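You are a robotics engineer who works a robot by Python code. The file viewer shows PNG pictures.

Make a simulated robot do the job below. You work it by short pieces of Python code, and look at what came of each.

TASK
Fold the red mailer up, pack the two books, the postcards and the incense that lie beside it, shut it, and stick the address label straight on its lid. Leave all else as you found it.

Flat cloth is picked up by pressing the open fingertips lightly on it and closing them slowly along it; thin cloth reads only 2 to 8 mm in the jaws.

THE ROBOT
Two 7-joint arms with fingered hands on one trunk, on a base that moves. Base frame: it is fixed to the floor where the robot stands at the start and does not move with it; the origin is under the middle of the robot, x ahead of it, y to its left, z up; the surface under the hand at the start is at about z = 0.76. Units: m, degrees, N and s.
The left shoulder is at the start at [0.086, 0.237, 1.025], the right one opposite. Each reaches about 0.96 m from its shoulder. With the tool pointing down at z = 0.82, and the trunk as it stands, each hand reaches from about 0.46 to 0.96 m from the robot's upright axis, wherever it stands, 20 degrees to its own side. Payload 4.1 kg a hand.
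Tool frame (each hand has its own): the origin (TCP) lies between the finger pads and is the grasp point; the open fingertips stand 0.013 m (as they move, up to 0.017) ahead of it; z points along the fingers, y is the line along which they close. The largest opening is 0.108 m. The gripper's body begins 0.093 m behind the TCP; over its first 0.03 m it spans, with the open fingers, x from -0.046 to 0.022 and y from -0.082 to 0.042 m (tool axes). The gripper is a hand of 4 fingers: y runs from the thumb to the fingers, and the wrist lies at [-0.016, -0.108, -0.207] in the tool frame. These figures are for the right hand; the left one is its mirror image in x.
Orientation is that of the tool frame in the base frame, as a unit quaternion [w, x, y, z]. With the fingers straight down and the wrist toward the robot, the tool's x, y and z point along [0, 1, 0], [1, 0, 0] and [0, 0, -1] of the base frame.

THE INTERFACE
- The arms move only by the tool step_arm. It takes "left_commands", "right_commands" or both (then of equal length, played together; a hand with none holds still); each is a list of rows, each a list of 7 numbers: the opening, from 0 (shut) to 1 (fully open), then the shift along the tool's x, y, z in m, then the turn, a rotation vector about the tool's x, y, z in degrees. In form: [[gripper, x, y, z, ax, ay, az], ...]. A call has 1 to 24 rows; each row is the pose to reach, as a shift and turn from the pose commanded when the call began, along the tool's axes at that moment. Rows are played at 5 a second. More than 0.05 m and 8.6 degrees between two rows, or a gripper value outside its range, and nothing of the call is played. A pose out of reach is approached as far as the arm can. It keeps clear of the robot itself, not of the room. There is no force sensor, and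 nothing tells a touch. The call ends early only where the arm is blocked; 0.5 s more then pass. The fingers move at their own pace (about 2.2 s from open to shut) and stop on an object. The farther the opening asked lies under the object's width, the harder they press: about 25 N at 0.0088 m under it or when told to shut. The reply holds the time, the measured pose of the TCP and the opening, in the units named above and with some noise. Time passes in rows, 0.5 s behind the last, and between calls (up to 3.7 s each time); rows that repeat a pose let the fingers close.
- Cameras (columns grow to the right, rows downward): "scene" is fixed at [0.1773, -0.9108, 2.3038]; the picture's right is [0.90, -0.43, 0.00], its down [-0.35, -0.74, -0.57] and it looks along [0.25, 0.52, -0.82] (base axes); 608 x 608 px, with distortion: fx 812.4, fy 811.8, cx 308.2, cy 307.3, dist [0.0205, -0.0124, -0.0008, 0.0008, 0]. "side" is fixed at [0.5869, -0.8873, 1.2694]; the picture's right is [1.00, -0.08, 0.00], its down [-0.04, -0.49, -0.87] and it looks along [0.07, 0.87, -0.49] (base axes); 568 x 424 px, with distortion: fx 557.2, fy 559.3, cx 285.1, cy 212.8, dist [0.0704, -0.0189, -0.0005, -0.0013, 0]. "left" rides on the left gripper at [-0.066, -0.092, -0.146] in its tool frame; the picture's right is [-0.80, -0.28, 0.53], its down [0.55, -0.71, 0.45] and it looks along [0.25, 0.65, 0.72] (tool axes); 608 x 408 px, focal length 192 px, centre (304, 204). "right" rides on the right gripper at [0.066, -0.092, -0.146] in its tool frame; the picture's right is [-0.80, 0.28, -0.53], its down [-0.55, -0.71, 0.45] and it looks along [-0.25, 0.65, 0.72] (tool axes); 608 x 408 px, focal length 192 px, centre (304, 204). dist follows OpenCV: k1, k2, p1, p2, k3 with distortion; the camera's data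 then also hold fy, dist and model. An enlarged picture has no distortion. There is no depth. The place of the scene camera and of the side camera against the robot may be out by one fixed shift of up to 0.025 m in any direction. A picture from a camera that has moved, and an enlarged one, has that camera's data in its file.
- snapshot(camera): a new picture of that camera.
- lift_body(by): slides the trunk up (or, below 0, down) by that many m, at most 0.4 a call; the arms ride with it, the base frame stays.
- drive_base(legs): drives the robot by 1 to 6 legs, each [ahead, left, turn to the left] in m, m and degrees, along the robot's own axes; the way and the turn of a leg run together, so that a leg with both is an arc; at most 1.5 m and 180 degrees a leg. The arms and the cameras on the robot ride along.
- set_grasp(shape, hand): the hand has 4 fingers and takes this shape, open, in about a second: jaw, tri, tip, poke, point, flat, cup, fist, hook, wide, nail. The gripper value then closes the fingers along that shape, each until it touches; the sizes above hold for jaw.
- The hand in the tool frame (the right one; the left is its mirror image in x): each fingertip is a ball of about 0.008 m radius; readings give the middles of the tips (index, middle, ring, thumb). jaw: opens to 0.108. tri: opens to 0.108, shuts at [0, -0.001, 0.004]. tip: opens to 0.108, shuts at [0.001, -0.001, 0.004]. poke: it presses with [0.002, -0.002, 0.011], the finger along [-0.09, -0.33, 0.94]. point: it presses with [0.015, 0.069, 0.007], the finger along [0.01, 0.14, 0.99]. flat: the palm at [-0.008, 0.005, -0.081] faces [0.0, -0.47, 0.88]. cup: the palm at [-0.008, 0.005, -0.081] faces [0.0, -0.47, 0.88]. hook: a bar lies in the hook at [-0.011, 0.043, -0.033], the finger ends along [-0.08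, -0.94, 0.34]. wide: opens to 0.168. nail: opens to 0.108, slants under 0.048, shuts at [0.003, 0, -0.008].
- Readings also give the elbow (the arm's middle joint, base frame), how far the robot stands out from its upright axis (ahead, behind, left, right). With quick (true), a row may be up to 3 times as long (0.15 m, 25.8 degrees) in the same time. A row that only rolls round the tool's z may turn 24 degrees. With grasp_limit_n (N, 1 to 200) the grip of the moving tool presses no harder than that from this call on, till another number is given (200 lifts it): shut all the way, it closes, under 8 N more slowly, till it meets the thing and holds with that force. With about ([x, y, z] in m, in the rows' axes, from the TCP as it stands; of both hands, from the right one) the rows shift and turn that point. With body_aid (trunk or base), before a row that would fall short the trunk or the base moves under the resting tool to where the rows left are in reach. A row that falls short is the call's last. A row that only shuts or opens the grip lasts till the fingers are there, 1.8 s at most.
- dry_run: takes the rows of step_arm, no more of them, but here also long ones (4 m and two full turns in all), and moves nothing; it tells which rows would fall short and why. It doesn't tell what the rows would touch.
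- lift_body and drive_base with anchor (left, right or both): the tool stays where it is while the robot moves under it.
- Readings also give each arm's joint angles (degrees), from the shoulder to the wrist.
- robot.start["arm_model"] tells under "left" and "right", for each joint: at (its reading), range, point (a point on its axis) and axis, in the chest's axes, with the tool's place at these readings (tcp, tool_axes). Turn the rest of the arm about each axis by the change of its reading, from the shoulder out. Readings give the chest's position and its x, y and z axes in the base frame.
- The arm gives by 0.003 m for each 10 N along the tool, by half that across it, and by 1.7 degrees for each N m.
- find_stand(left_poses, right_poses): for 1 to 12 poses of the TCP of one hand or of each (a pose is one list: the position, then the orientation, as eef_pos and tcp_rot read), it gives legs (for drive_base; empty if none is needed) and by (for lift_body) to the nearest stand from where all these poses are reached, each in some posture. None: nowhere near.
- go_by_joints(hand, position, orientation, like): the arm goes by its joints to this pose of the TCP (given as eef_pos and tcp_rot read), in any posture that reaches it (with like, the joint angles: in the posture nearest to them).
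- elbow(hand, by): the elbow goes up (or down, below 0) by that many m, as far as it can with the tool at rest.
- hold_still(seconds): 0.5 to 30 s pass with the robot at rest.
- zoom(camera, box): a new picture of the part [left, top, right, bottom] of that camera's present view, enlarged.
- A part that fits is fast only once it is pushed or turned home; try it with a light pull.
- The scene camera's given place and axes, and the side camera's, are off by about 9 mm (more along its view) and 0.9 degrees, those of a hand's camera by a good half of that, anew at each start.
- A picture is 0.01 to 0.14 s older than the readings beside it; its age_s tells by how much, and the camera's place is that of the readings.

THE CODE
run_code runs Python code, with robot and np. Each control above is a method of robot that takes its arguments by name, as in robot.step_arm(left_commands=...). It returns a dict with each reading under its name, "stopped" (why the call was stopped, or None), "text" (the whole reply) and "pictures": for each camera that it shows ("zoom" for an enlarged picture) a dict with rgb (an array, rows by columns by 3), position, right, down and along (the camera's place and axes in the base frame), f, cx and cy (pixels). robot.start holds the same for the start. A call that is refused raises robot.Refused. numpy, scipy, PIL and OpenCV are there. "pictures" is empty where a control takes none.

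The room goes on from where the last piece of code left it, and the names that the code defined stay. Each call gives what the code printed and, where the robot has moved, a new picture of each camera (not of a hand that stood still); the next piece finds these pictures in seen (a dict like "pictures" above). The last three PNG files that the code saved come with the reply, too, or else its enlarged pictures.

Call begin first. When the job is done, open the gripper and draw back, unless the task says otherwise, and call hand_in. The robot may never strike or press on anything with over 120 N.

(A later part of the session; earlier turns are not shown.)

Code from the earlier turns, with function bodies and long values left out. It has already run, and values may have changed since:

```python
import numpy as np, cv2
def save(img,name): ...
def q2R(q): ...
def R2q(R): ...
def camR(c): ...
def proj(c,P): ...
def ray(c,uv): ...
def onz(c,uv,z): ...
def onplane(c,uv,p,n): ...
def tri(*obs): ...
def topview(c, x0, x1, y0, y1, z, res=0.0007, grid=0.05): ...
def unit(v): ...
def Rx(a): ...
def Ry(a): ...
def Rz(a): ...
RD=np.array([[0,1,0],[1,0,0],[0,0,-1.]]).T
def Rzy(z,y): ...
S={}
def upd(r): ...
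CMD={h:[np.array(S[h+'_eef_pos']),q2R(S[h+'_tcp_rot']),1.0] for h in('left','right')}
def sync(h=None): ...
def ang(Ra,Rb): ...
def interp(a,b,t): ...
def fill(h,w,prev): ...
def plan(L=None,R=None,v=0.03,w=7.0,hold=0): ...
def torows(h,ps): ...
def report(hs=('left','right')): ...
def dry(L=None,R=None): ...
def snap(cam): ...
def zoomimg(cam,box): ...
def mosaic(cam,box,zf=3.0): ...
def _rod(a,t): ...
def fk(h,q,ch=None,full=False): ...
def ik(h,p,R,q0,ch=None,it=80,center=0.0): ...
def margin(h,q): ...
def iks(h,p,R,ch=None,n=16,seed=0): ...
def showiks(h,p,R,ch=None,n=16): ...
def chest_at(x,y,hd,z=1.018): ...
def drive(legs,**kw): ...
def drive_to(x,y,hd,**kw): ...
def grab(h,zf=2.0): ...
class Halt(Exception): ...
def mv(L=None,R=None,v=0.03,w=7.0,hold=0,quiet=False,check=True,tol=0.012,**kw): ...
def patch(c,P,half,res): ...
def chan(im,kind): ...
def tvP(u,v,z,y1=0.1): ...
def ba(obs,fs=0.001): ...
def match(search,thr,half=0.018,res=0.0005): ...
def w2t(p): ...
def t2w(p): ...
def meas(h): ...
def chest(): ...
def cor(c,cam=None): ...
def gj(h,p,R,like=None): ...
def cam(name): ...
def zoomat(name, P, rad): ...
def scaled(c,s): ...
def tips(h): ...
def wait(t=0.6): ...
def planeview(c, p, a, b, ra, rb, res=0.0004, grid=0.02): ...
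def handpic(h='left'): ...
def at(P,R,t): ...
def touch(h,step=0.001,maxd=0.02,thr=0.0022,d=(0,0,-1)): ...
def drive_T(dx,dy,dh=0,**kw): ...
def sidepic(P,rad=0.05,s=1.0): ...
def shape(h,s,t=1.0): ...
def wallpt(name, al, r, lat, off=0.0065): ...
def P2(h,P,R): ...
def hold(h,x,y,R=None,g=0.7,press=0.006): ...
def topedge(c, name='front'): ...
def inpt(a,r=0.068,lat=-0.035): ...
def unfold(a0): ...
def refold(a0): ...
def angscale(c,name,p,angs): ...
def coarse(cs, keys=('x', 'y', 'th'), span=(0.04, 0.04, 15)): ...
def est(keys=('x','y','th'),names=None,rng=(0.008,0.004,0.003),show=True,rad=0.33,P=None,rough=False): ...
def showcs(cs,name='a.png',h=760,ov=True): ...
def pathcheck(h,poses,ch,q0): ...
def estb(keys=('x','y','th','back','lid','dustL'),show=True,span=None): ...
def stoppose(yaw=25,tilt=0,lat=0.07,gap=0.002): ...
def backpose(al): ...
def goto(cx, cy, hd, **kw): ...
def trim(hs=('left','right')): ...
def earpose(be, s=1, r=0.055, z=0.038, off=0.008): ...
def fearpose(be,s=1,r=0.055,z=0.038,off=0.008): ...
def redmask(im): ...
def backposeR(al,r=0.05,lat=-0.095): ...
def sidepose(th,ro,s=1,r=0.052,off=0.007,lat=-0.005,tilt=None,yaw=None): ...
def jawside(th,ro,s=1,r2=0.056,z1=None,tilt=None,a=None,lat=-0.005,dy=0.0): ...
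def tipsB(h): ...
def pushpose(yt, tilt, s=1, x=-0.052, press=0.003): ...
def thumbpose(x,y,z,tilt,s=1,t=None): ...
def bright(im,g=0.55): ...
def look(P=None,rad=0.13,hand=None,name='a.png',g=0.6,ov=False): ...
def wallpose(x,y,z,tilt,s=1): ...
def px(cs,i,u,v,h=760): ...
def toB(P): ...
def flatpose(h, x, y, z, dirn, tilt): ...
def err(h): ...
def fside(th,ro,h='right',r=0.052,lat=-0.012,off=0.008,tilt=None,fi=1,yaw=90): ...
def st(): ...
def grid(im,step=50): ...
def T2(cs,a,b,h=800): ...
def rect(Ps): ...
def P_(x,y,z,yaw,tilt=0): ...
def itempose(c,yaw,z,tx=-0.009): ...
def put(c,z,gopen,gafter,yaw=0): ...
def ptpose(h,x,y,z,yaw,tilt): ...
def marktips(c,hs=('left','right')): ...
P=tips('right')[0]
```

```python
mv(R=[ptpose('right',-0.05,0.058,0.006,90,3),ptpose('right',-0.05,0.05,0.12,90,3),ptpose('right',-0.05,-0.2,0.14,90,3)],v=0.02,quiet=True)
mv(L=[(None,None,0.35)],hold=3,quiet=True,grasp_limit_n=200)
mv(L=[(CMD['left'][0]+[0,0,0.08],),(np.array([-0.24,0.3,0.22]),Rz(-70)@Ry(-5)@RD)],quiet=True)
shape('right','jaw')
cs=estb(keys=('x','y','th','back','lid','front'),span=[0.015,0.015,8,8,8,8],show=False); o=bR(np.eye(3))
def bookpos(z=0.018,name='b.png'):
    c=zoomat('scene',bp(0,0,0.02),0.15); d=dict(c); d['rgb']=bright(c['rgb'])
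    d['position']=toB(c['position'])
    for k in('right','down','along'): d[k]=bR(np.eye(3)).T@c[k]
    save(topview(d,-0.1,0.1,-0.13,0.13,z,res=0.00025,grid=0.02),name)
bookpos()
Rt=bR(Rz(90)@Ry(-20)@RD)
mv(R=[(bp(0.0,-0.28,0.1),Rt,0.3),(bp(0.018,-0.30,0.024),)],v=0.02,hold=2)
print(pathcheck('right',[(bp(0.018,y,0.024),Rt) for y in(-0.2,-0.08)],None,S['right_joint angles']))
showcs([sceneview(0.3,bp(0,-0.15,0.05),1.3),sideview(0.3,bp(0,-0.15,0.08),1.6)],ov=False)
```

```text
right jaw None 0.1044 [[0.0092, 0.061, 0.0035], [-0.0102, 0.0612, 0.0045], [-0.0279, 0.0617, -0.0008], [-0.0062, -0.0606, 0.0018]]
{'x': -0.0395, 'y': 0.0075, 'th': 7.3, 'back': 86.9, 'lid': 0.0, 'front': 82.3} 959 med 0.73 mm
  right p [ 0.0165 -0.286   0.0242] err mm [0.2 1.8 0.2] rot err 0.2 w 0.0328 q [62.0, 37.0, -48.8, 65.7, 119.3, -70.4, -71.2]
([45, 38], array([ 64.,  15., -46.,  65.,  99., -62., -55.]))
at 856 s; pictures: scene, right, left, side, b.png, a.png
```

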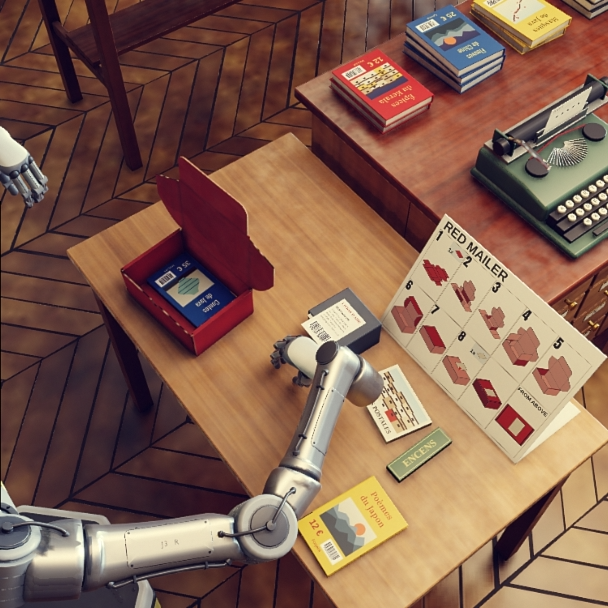

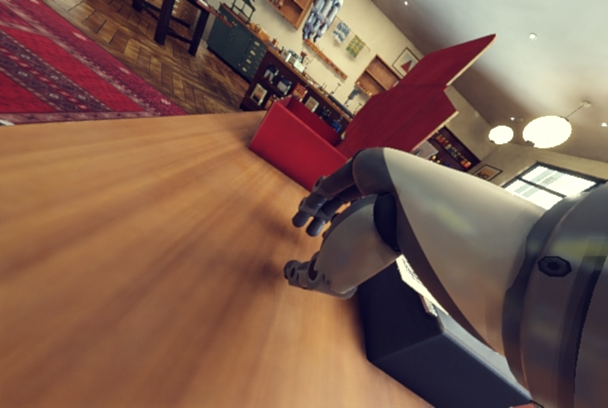

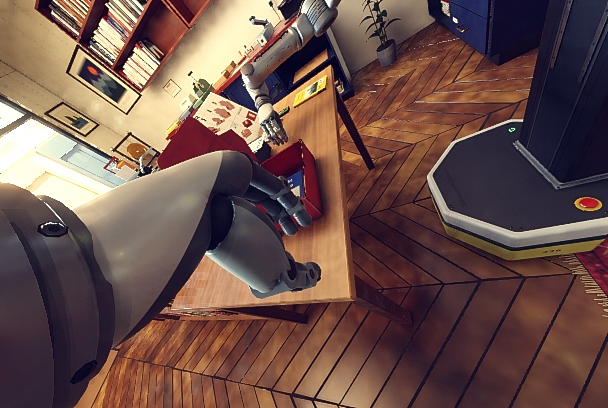

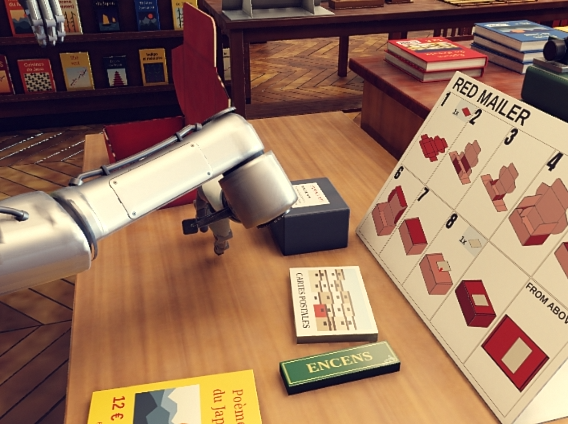

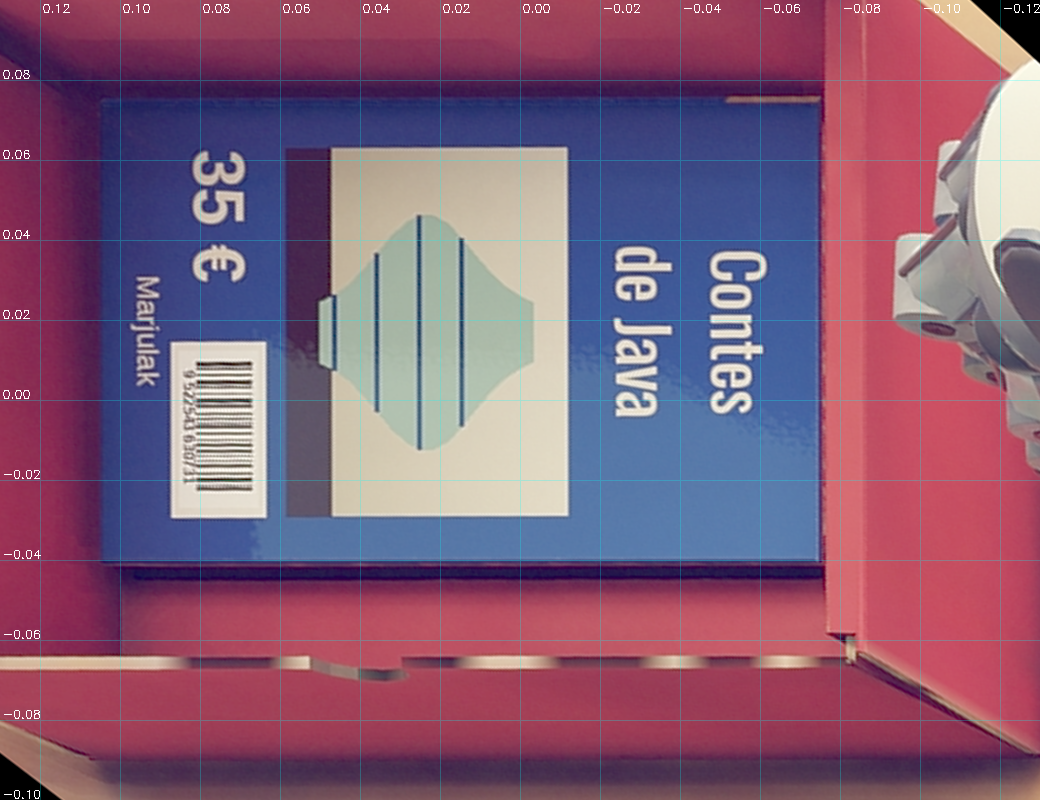

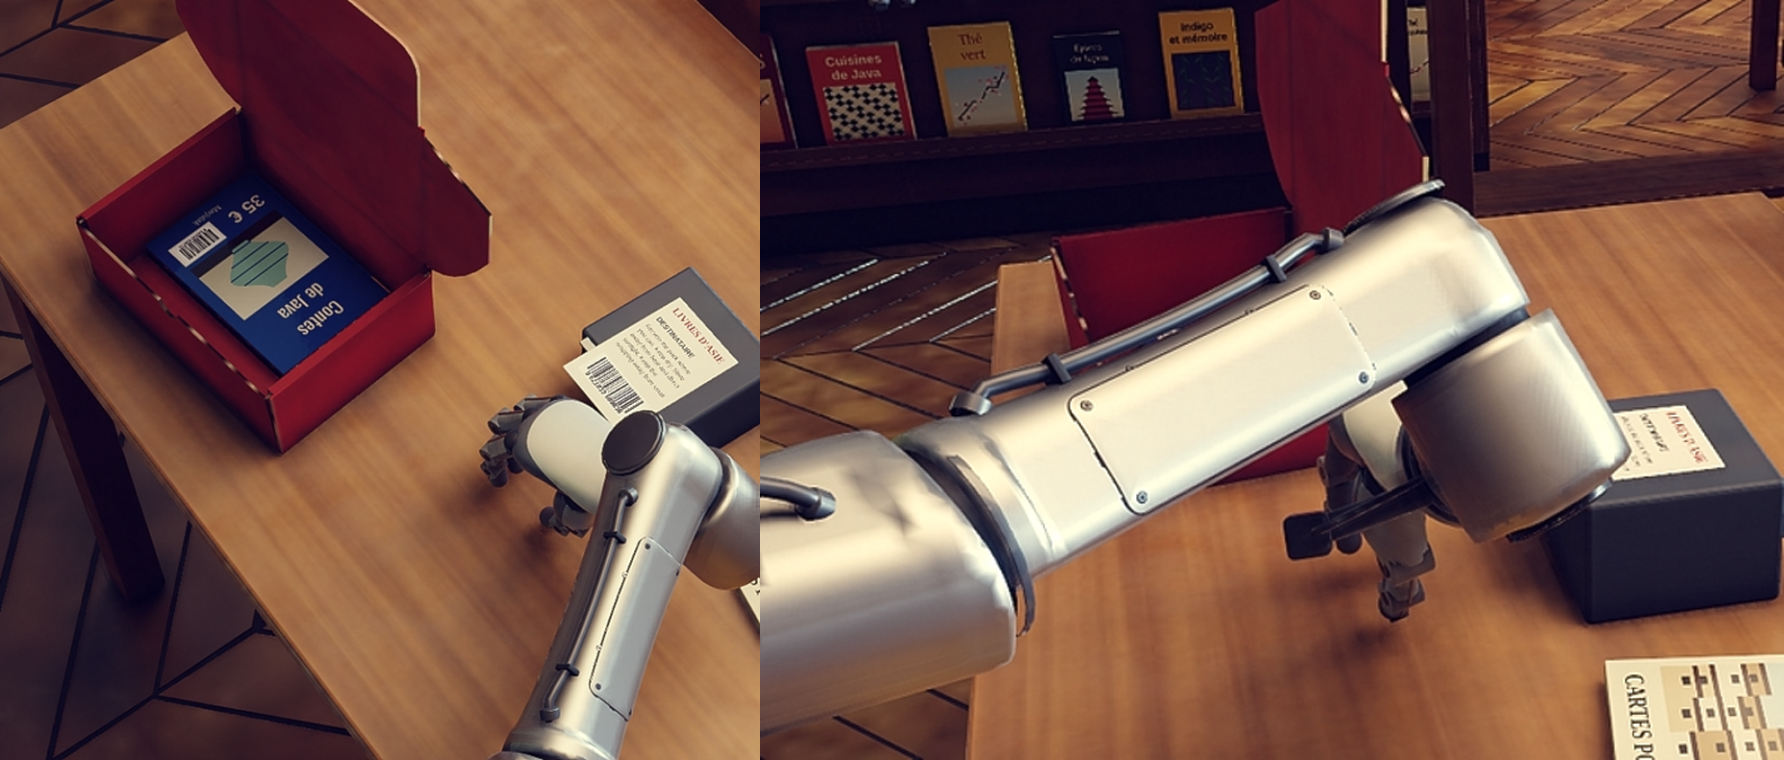

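```python
mv(R=[(bp(0.018,-0.30,0.032),)],hold=1,quiet=True)
mv(R=[(bp(0.018,-0.09,0.032),)],v=0.08,hold=3,quick=True)
pb=CMD['right'][0].copy()
mv(R=[(pb+o@[0,-0.04,0.02],),(pb+o@[-0.08,-0.2,0.1],)],quiet=True)
B['x'],B['y']=bp(0,0.07)[:2]
cs=estb(keys=('x','y','th','back','lid','front'),span=[0.02,0.03,10,8,8,8]); o=bR(np.eye(3))
bookpos()
```

```text
right p [-0.0086 -0.0783  0.0328] err mm [1.7 1.2 0.8] rot err 0.2 w 0.0325 q [68.3, 20.6, -55.4, 66.5, 110.1, -56.6, -56.6]
{'x': -0.0522, 'y': 0.0853, 'th': 10.6, 'back': 88.0, 'lid': -1.2, 'front': 83.4} 875 med 0.58 mm
at 860 s; pictures: scene, right, side, a.png, b.png
```

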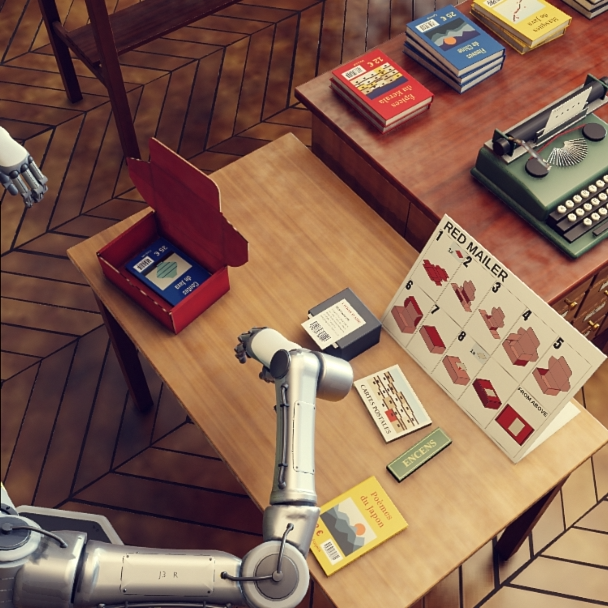

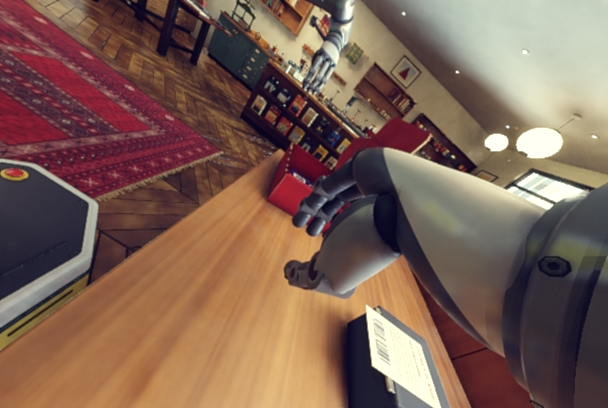

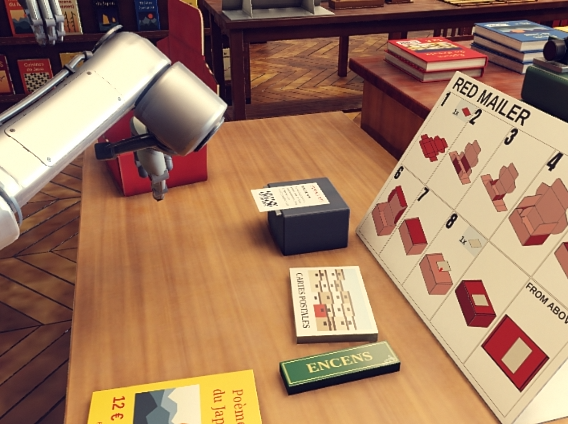

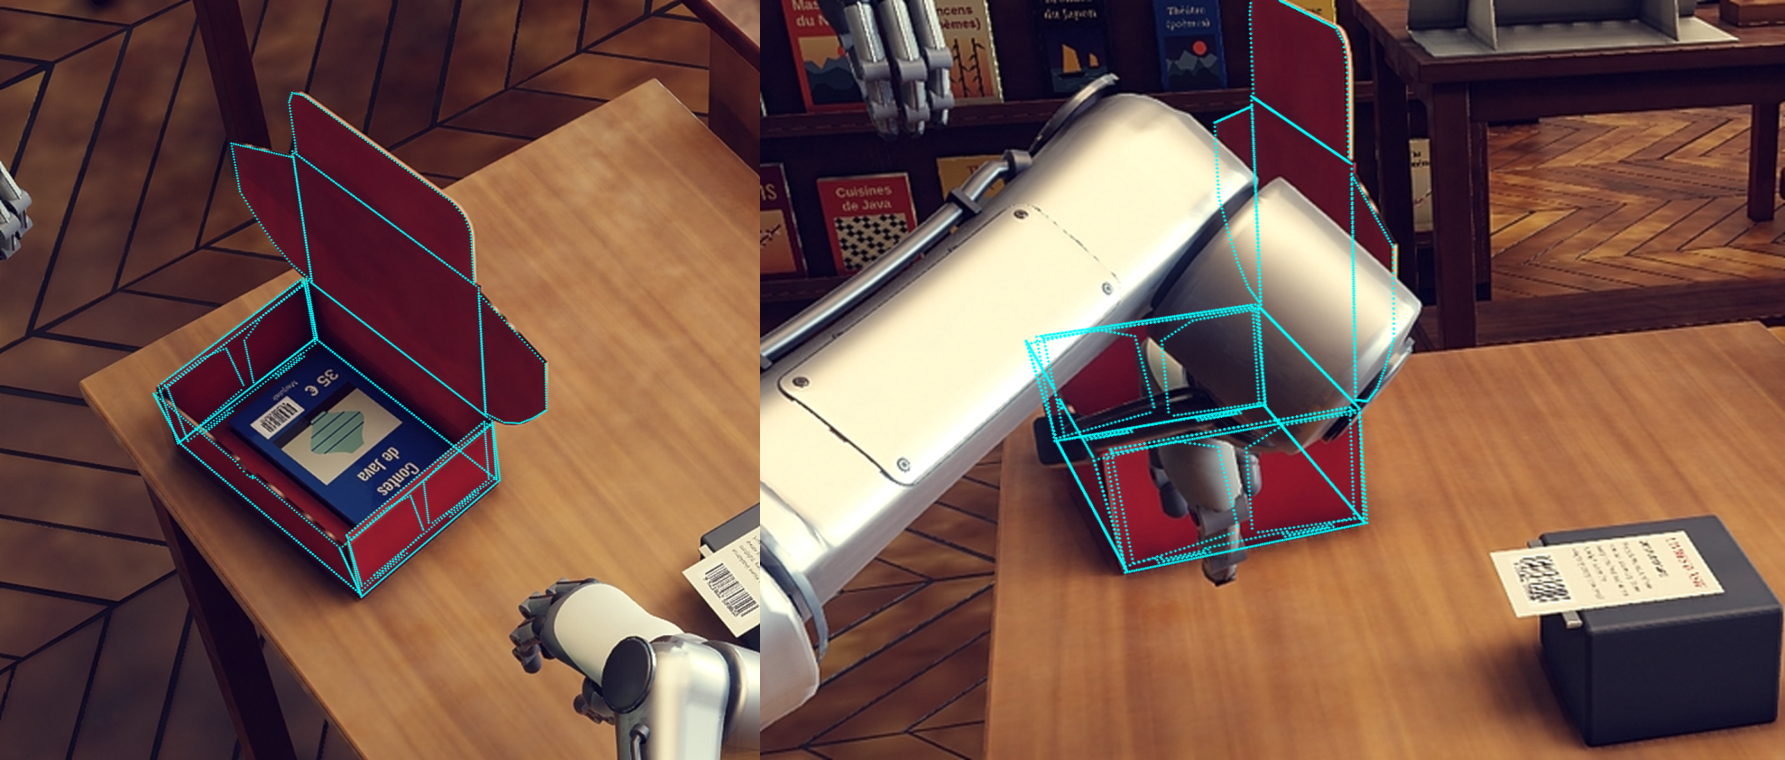

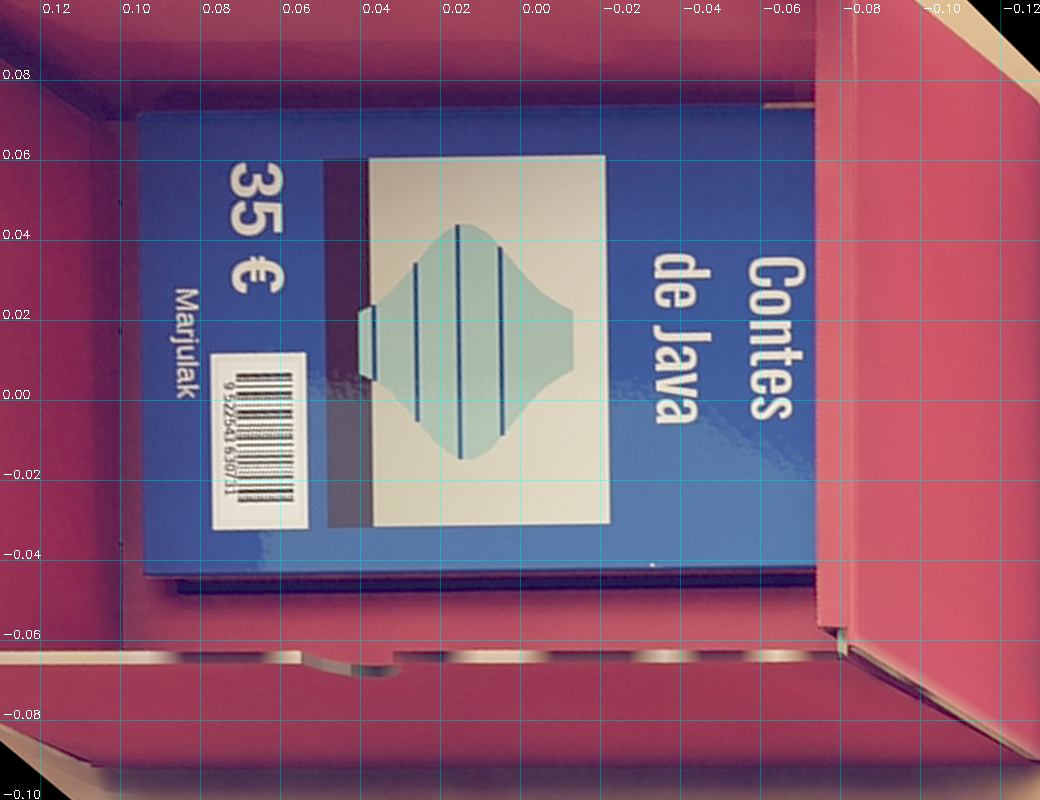

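```python
def carrybox(x,y,th,lift=0.0005,lim=10,xg=-0.01,zg=0.062):
    global o
    mv(L=[(*wallpose(-0.04,0.16,0.16,5,1),0.35),wallpose(xg,0.1175,0.13,5,1)],R=[(*wallpose(-0.04,0.16,0.16,5,-1),0.35),wallpose(xg,0.1175,0.13,5,-1)],hold=1,quiet=True)
    mv(L=[wallpose(xg,0.1175,zg,5,1)],R=[wallpose(xg,0.1175,zg,5,-1)],v=0.015,hold=1,quiet=True)
    mv(L=[(None,None,0.1)],R=[(None,None,0.1)],hold=3,quiet=True,grasp_limit_n=lim)
    mv(L=[(None,None,0.0)],R=[(None,None,0.0)],hold=4,quiet=True,grasp_limit_n=lim); print(S['left_grip_width'],S['right_grip_width'])
    B0=dict(B); WL=[];WR=[]
    for t in np.linspace(0.1,1,10):
        B.update(x=B0['x']+(x-B0['x'])*t,y=B0['y']+(y-B0['y'])*t,th=B0['th']+(th-B0['th'])*t)
        WL.append(wallpose(xg,0.1175,zg+lift,5,1)); WR.append(wallpose(xg,0.1175,zg+lift,5,-1))
    mv(L=WL,R=WR,v=0.01,hold=2)
    mv(L=[(None,None,0.35)],R=[(None,None,0.35)],hold=3,quiet=True,grasp_limit_n=200)
    mv(L=[wallpose(xg,0.1175,0.13,5,1),(np.array([-0.24,0.26,0.22]),Rz(-70)@Ry(-5)@RD)],R=[wallpose(xg,0.1175,0.13,5,-1),wallpose(-0.04,0.4,0.15,5,-1)],hold=1,quiet=True)
    o=bR(np.eye(3))
carrybox(-0.055,0.0,0)
cs=estb(keys=('x','y','th','back','lid','front')); o=bR(np.eye(3))
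```

```text
0.008 0.0091
  left p [-0.0632  0.1165  0.0631] err mm [ 1.8 -1.   0.6] rot err 0.5 w 0.0095 q [43.0, 58.1, -28.2, 90.2, 106.2, -83.2, -60.2]
  right p [-0.0644 -0.1179  0.0633] err mm [ 0.6 -0.4  0.8] rot err 0.4 w 0.0079 q [72.2, 32.2, -67.5, 93.9, 91.2, -51.7, -20.9]
{'x': -0.0555, 'y': 0.0006, 'th': -0.4, 'back': 87.3, 'lid': -0.6, 'front': 85.4} 903 med 0.59 mm
at 878 s; pictures: scene, right, left, side, a.png
```

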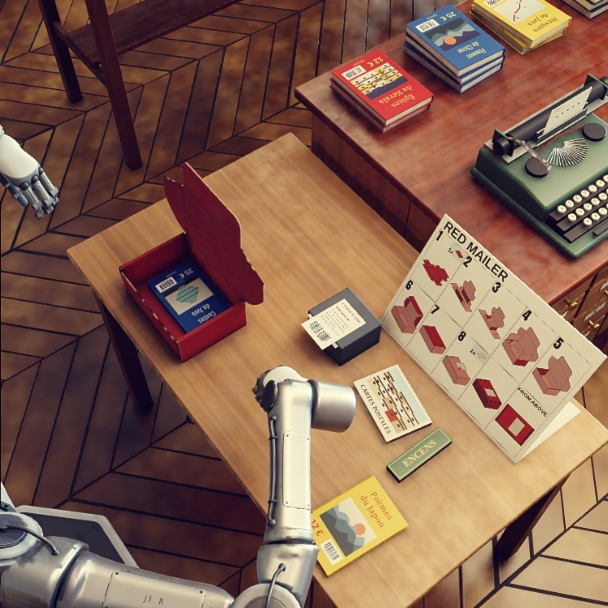

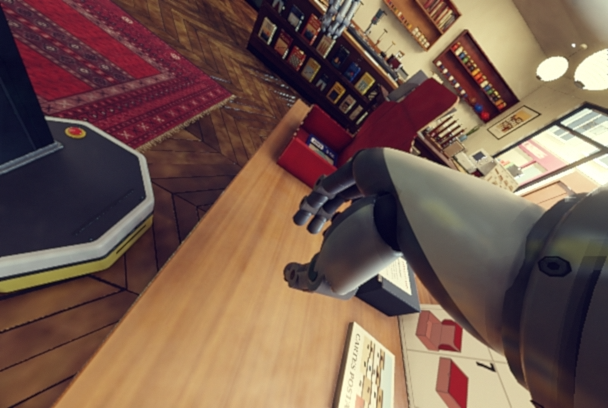

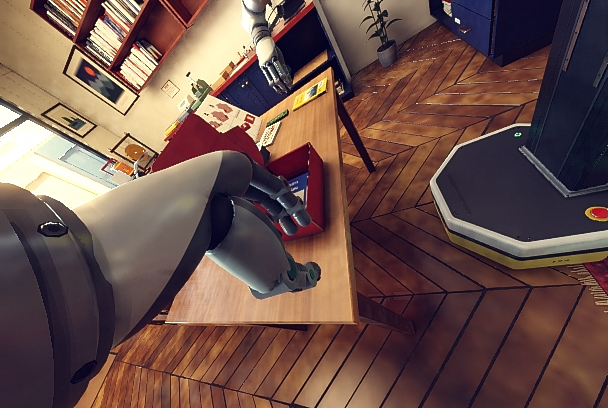

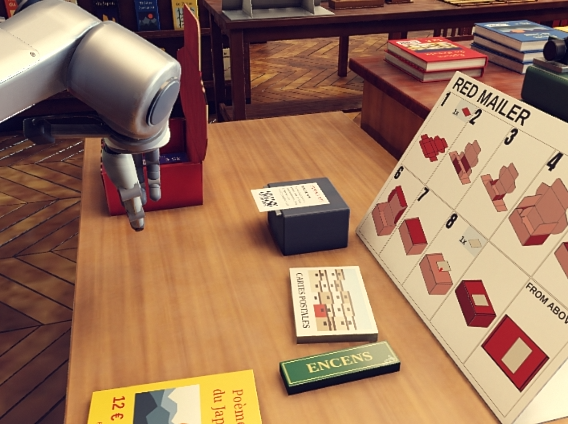

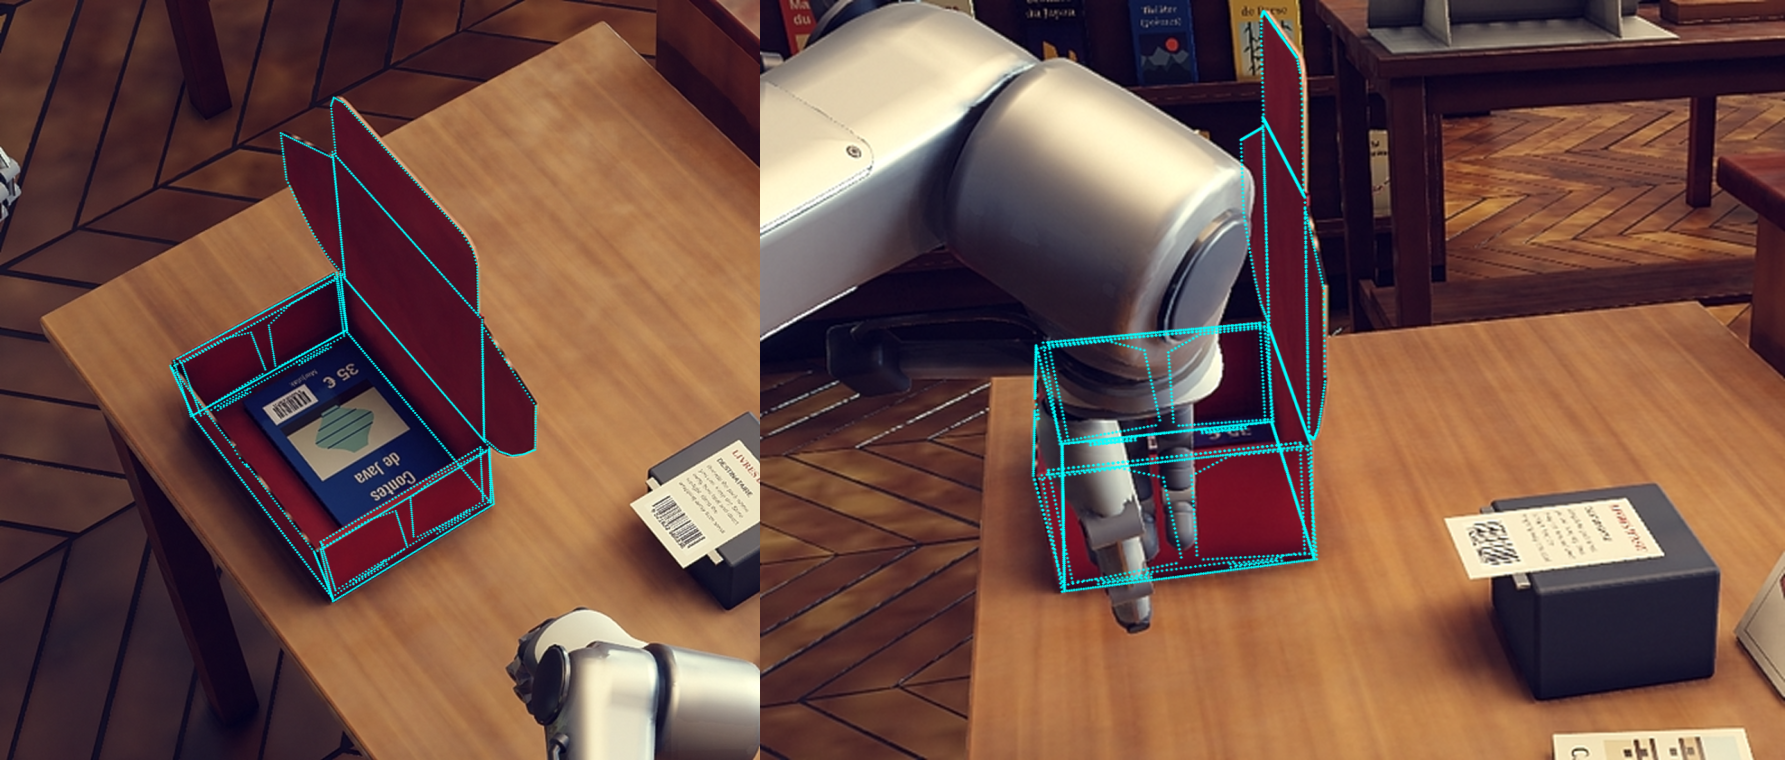

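```python
def itempose(c,yaw,z,tx=-0.009,roll=2.5):
    R=Rz(yaw)@RD@Ry(roll); p=at([c[0],c[1],z],R,[tx,0,0]); return (p,R)
cY=[-0.0775,-0.6150]
shape('right','wide')
mv(R=[(*itempose(cY,84.3,0.10),0.82),itempose(cY,84.3,0.03)],hold=2,quiet=True)
mv(R=[itempose(cY,84.3,0.008)],v=0.007,hold=1,quiet=True); print(err('right'),tips('right')[:,2])
mv(R=[(*itempose(cY,84.3,0.002),0.77)],v=0.003,hold=3,quiet=True,grasp_limit_n=12); print(err('right'),tips('right')[:,2])
mv(R=[(None,None,0.55)],hold=5,quiet=True,grasp_limit_n=12); print(err('right'),tips('right')[:,2],S['right_fingertips'])
c0=[scaled(zoomat('scene',[*cY,0.03],0.14),1.2),scaled(cam('right'),1.5)]; showcs(c0,'b.png',ov=False,h=640)
mv(R=[itempose(cY,84.3,0.025)],v=0.005,hold=2); print(S['right_fingertips'])
c0=[scaled(zoomat('side',[*cY,0.04],0.14),1.5),scaled(cam('right'),1.5)]; showcs(c0,'a.png',ov=False,h=640)
```

```text
right wide None 0.166 [[0.0092, 0.0911, -0.0187], [-0.009, 0.0909, -0.0179], [-0.0272, 0.0917, -0.0231], [-0.0099, -0.0898, -0.016]]
[ 0.4  0.5 -0.5] [0.0145 0.0122 0.0158 0.013 ]
[1.3 1.5 0.4] [0.0049 0.0048 0.0072 0.0062]
[3.1 3.3 3. ] [0.0043 0.0031 0.0057 0.0068] [[0.0086, 0.0616, 0.0024], [-0.0091, 0.0617, 0.003], [-0.0272, 0.0617, -0.0003], [-0.0076, -0.0683, -0.0028]]
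  right p [-0.085  -0.6148  0.0265] err mm [ 1.4 -0.7  1.1] rot err 0.3 w 0.1102 q [49.9, 73.1, -51.4, 86.5, 119.2, -71.2, -68.4]
[[0.0089, 0.0591, 0.0046], [-0.0095, 0.0589, 0.0046], [-0.0273, 0.0594, -0.0002], [-0.0082, -0.0697, -0.0019]]
at 890 s; pictures: scene, right, side, b.png, a.png
```

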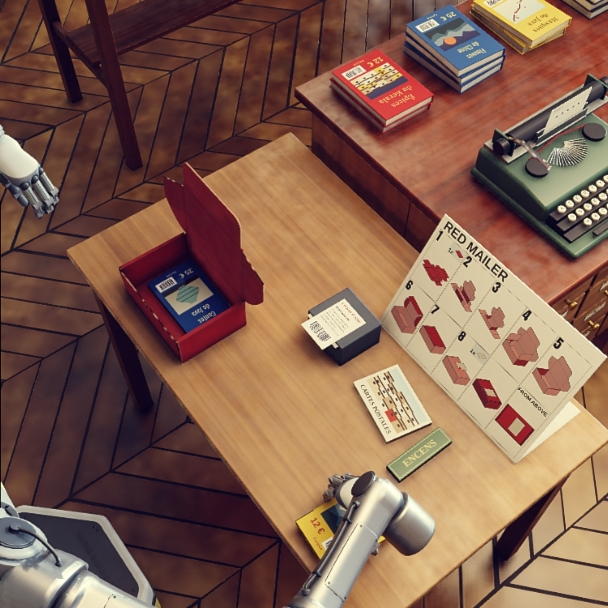

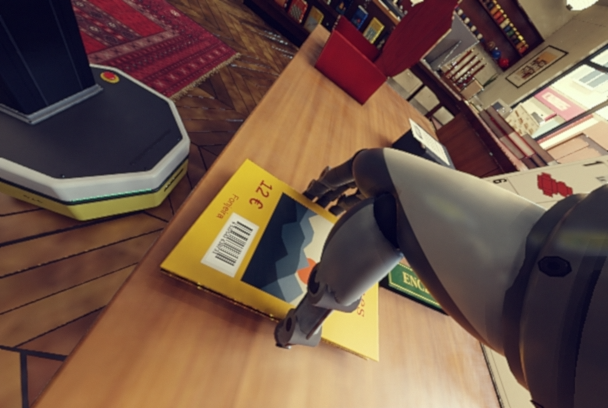

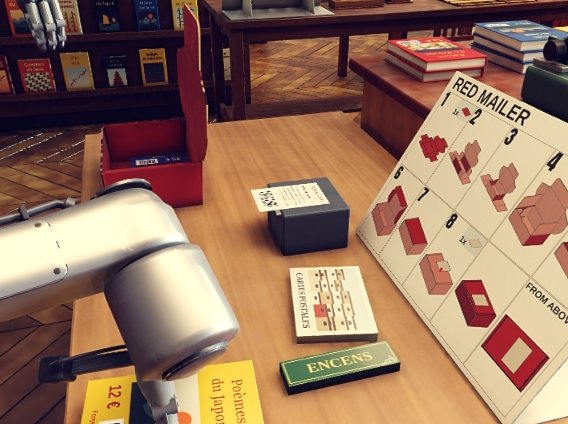

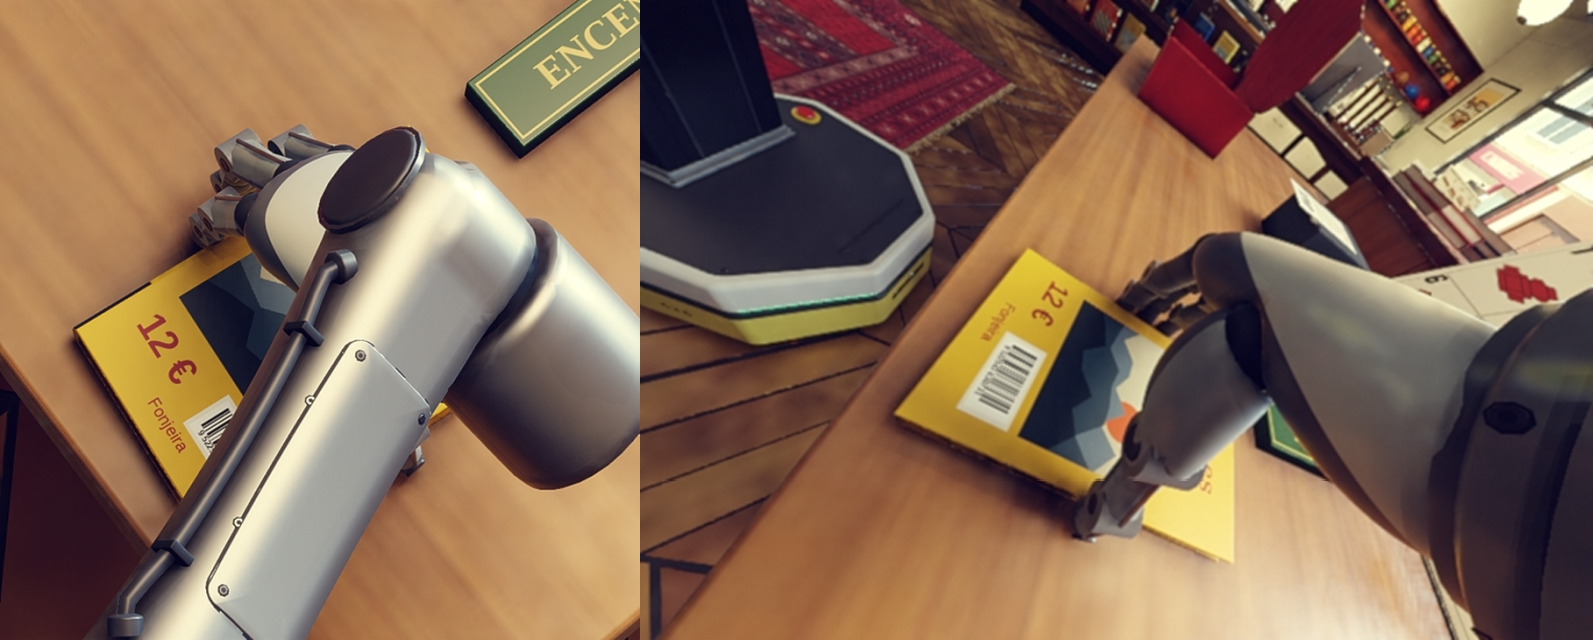

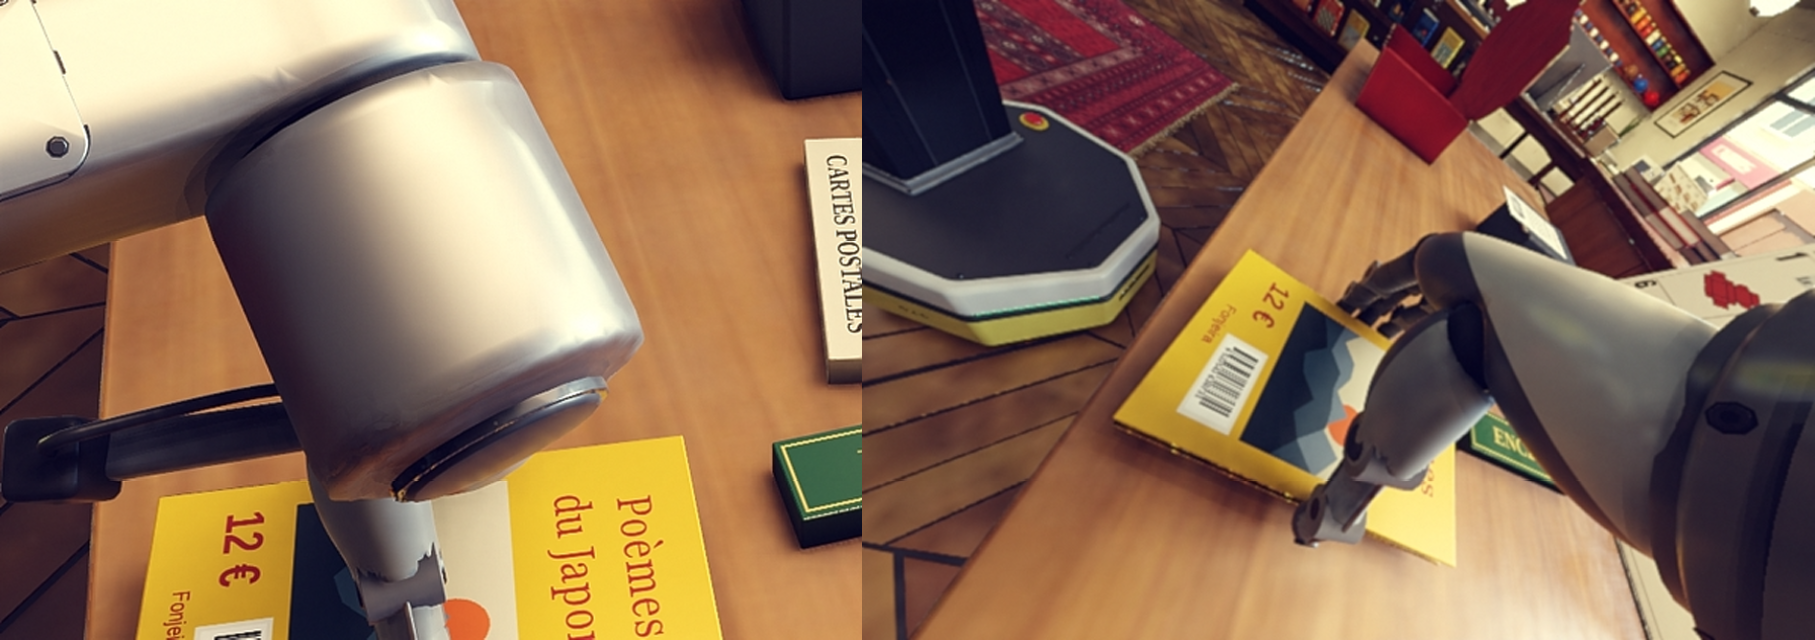

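```python
mv(R=[itempose([-0.07,-0.45],70,0.024),itempose([-0.06,-0.36],0,0.022)],v=0.02,w=6,hold=1); print(S['right_fingertips'])
c=scaled(zoomat('side',[-0.06,-0.36,0.03],0.11),1.8); save(marktips(c,['right'])['rgb'],'a.png')
```

```text
right p [-0.0598 -0.3494  0.0226] err mm [0.2 1.6 0.2] rot err 0.3 w 0.1101 q [48.6, 48.6, -61.3, 119.1, 29.4, -81.2, 77.8]
[[0.0091, 0.058, 0.0038], [-0.0095, 0.0589, 0.0046], [-0.0273, 0.0594, -0.0002], [-0.0076, -0.0701, -0.0028]]
at 894 s; pictures: scene, right, side, a.png
```

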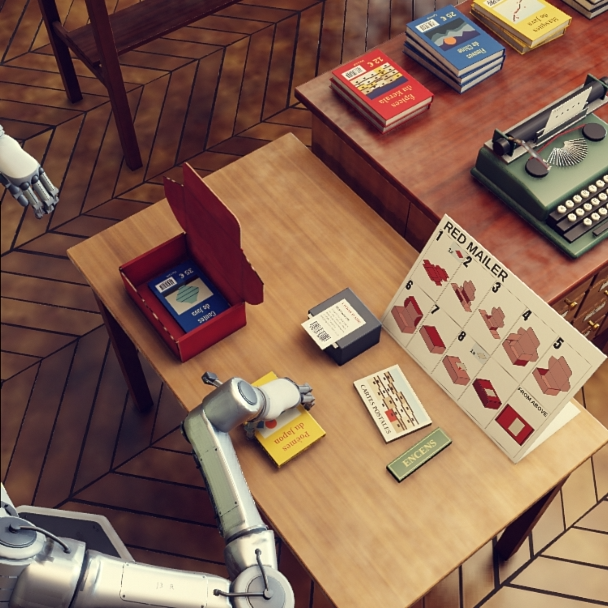

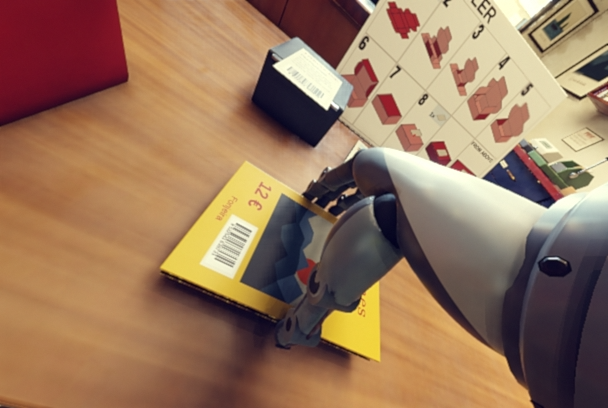

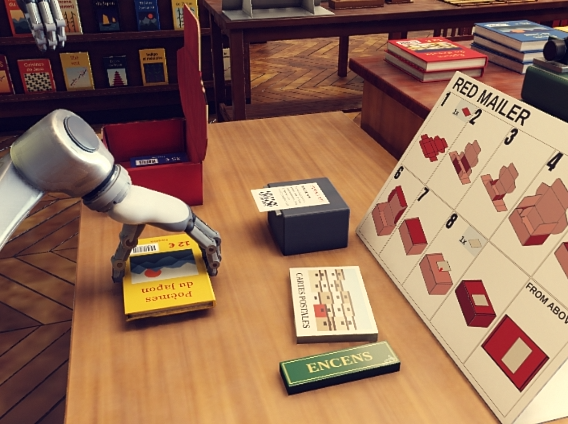

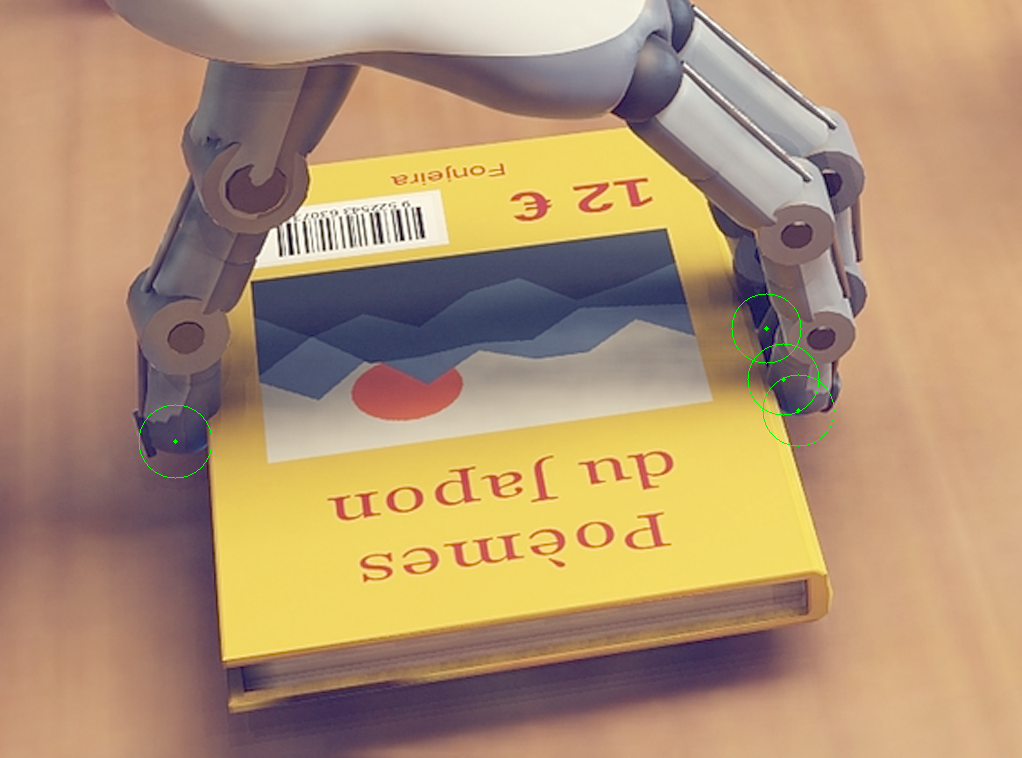

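```python
mv(R=[itempose([-0.06,-0.36],0,0.005)],v=0.004,hold=2,quiet=True); print(err('right'))
mv(R=[(None,None,0.8)],hold=4,quiet=True)
def itempose(c,yaw,z,tx=-0.009,roll=2.5,tilt=3,ty=0.0):
    R=Rz(yaw)@Ry(-tilt)@RD@Ry(roll); p=at([c[0],c[1],z],R,[tx,ty,0]); return (p,R)
cY=[-0.0655,-0.3595]
mv(R=[(*itempose(cY,0,0.0,ty=-0.003),0.78)],v=0.003,hold=3,quiet=True); print(err('right'),tips('right')[:,2])
mv(R=[(None,None,0.55)],hold=5,quiet=True,grasp_limit_n=12); print(err('right'),tips('right')[:,2],S['right_fingertips'])
mv(R=[itempose(cY,0,0.022,ty=-0.003)],v=0.005,hold=3); print(S['right_fingertips'])
c=scaled(zoomat('side',[-0.06,-0.36,0.03],0.11),1.8); save(marktips(c,['right'])['rgb'],'a.png')
```

```text
[0.9 2.6 2.6]
[0.3 2.3 2.9] [0.0119 0.0093 0.0127 0.0046]
[0.1 1.5 5. ] [0.0057 0.0042 0.0075 0.0029] [[0.0093, 0.0614, 0.0031], [-0.0095, 0.0618, 0.0038], [-0.0287, 0.062, -0.0003], [-0.0086, -0.0701, -0.0011]]
  right p [-0.0623 -0.3489  0.0239] err mm [0.2 1.6 1.4] rot err 0.2 w 0.0923 q [47.2, 48.8, -61.9, 120.5, 24.7, -80.6, 79.0]
[[0.008, 0.053, 0.0036], [-0.0102, 0.0529, 0.0042], [-0.0266, 0.0548, 0.0003], [-0.006, -0.0535, 0.0034]]
at 904 s; pictures: scene, right, side, a.png
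```

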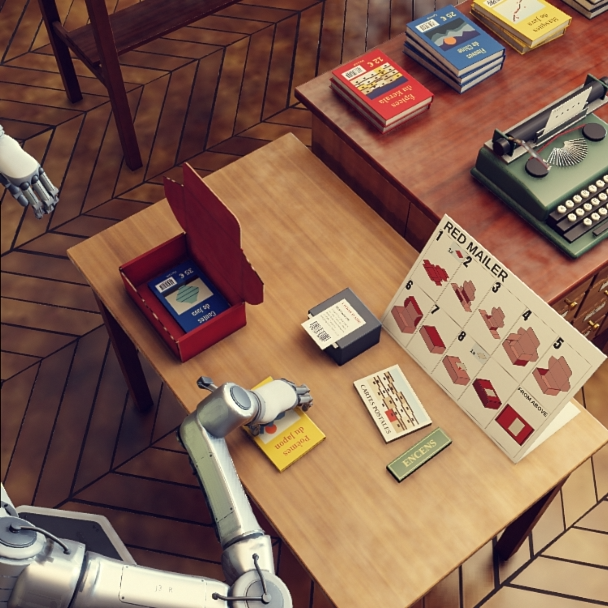

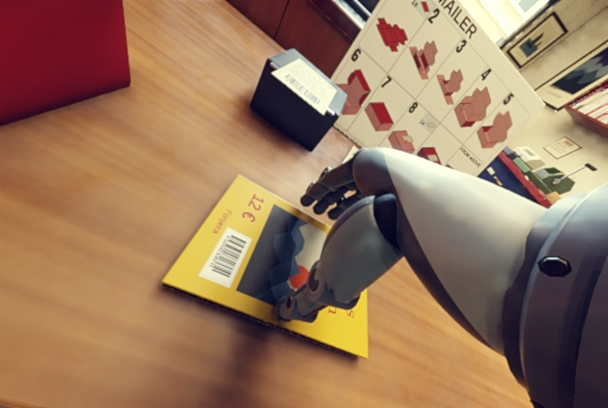

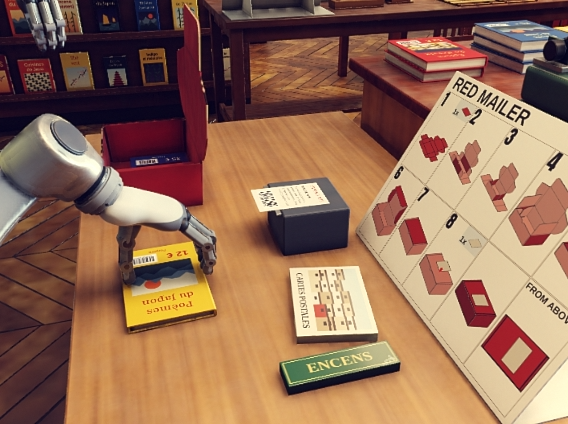

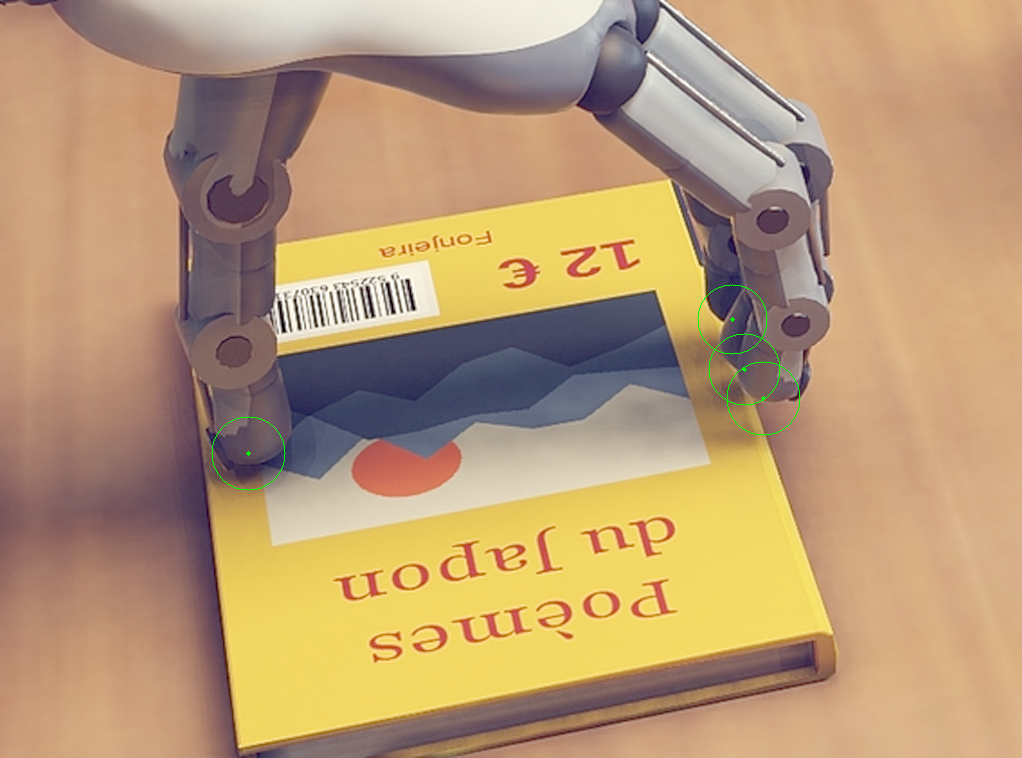

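```python
mv(R=[(*itempose(cY,0,0.06,ty=-0.003),0.82),itempose([-0.12,-0.5],0,0.17)],hold=1,quiet=True)
def findrect(P,maskf,z,rad=0.16,camn='scene',show='a.png'):
    c=zoomat(camn,P,rad); res=0.0004; x0,x1,y0,y1=P[0]-rad,P[0]+rad,P[1]-rad,P[1]+rad
    im=topview(c,x0,x1,y0,y1,z,res=res,grid=0); m=maskf(im.astype(np.float32)).astype(np.uint8)
    m=cv2.morphologyEx(m,cv2.MORPH_OPEN,np.ones((3,3),np.uint8))
    cn=max(cv2.findContours(m,cv2.RETR_EXTERNAL,cv2.CHAIN_APPROX_NONE)[0],key=cv2.contourArea)
    r=cv2.minAreaRect(cn); bx=cv2.boxPoints(r); cv2.polylines(im,[np.int32(bx)],True,(0,255,255),1); save(im,show)
    Ps=np.array([[x1-v*res,y1-u*res,z] for u,v in bx]); return rect(Ps)
yel=lambda im:(im[...,0]>170)&(im[...,1]>150)&(im[...,2]<0.55*im[...,1])
findrect([-0.065,-0.36,0.0135],yel,0.0135)
```

```text
centre [-0.0677 -0.3191  0.0135] e1 0.1063 at -87.8, e2 0.1162 at -177.8
at 907 s; pictures: scene, right, side, a.png
```

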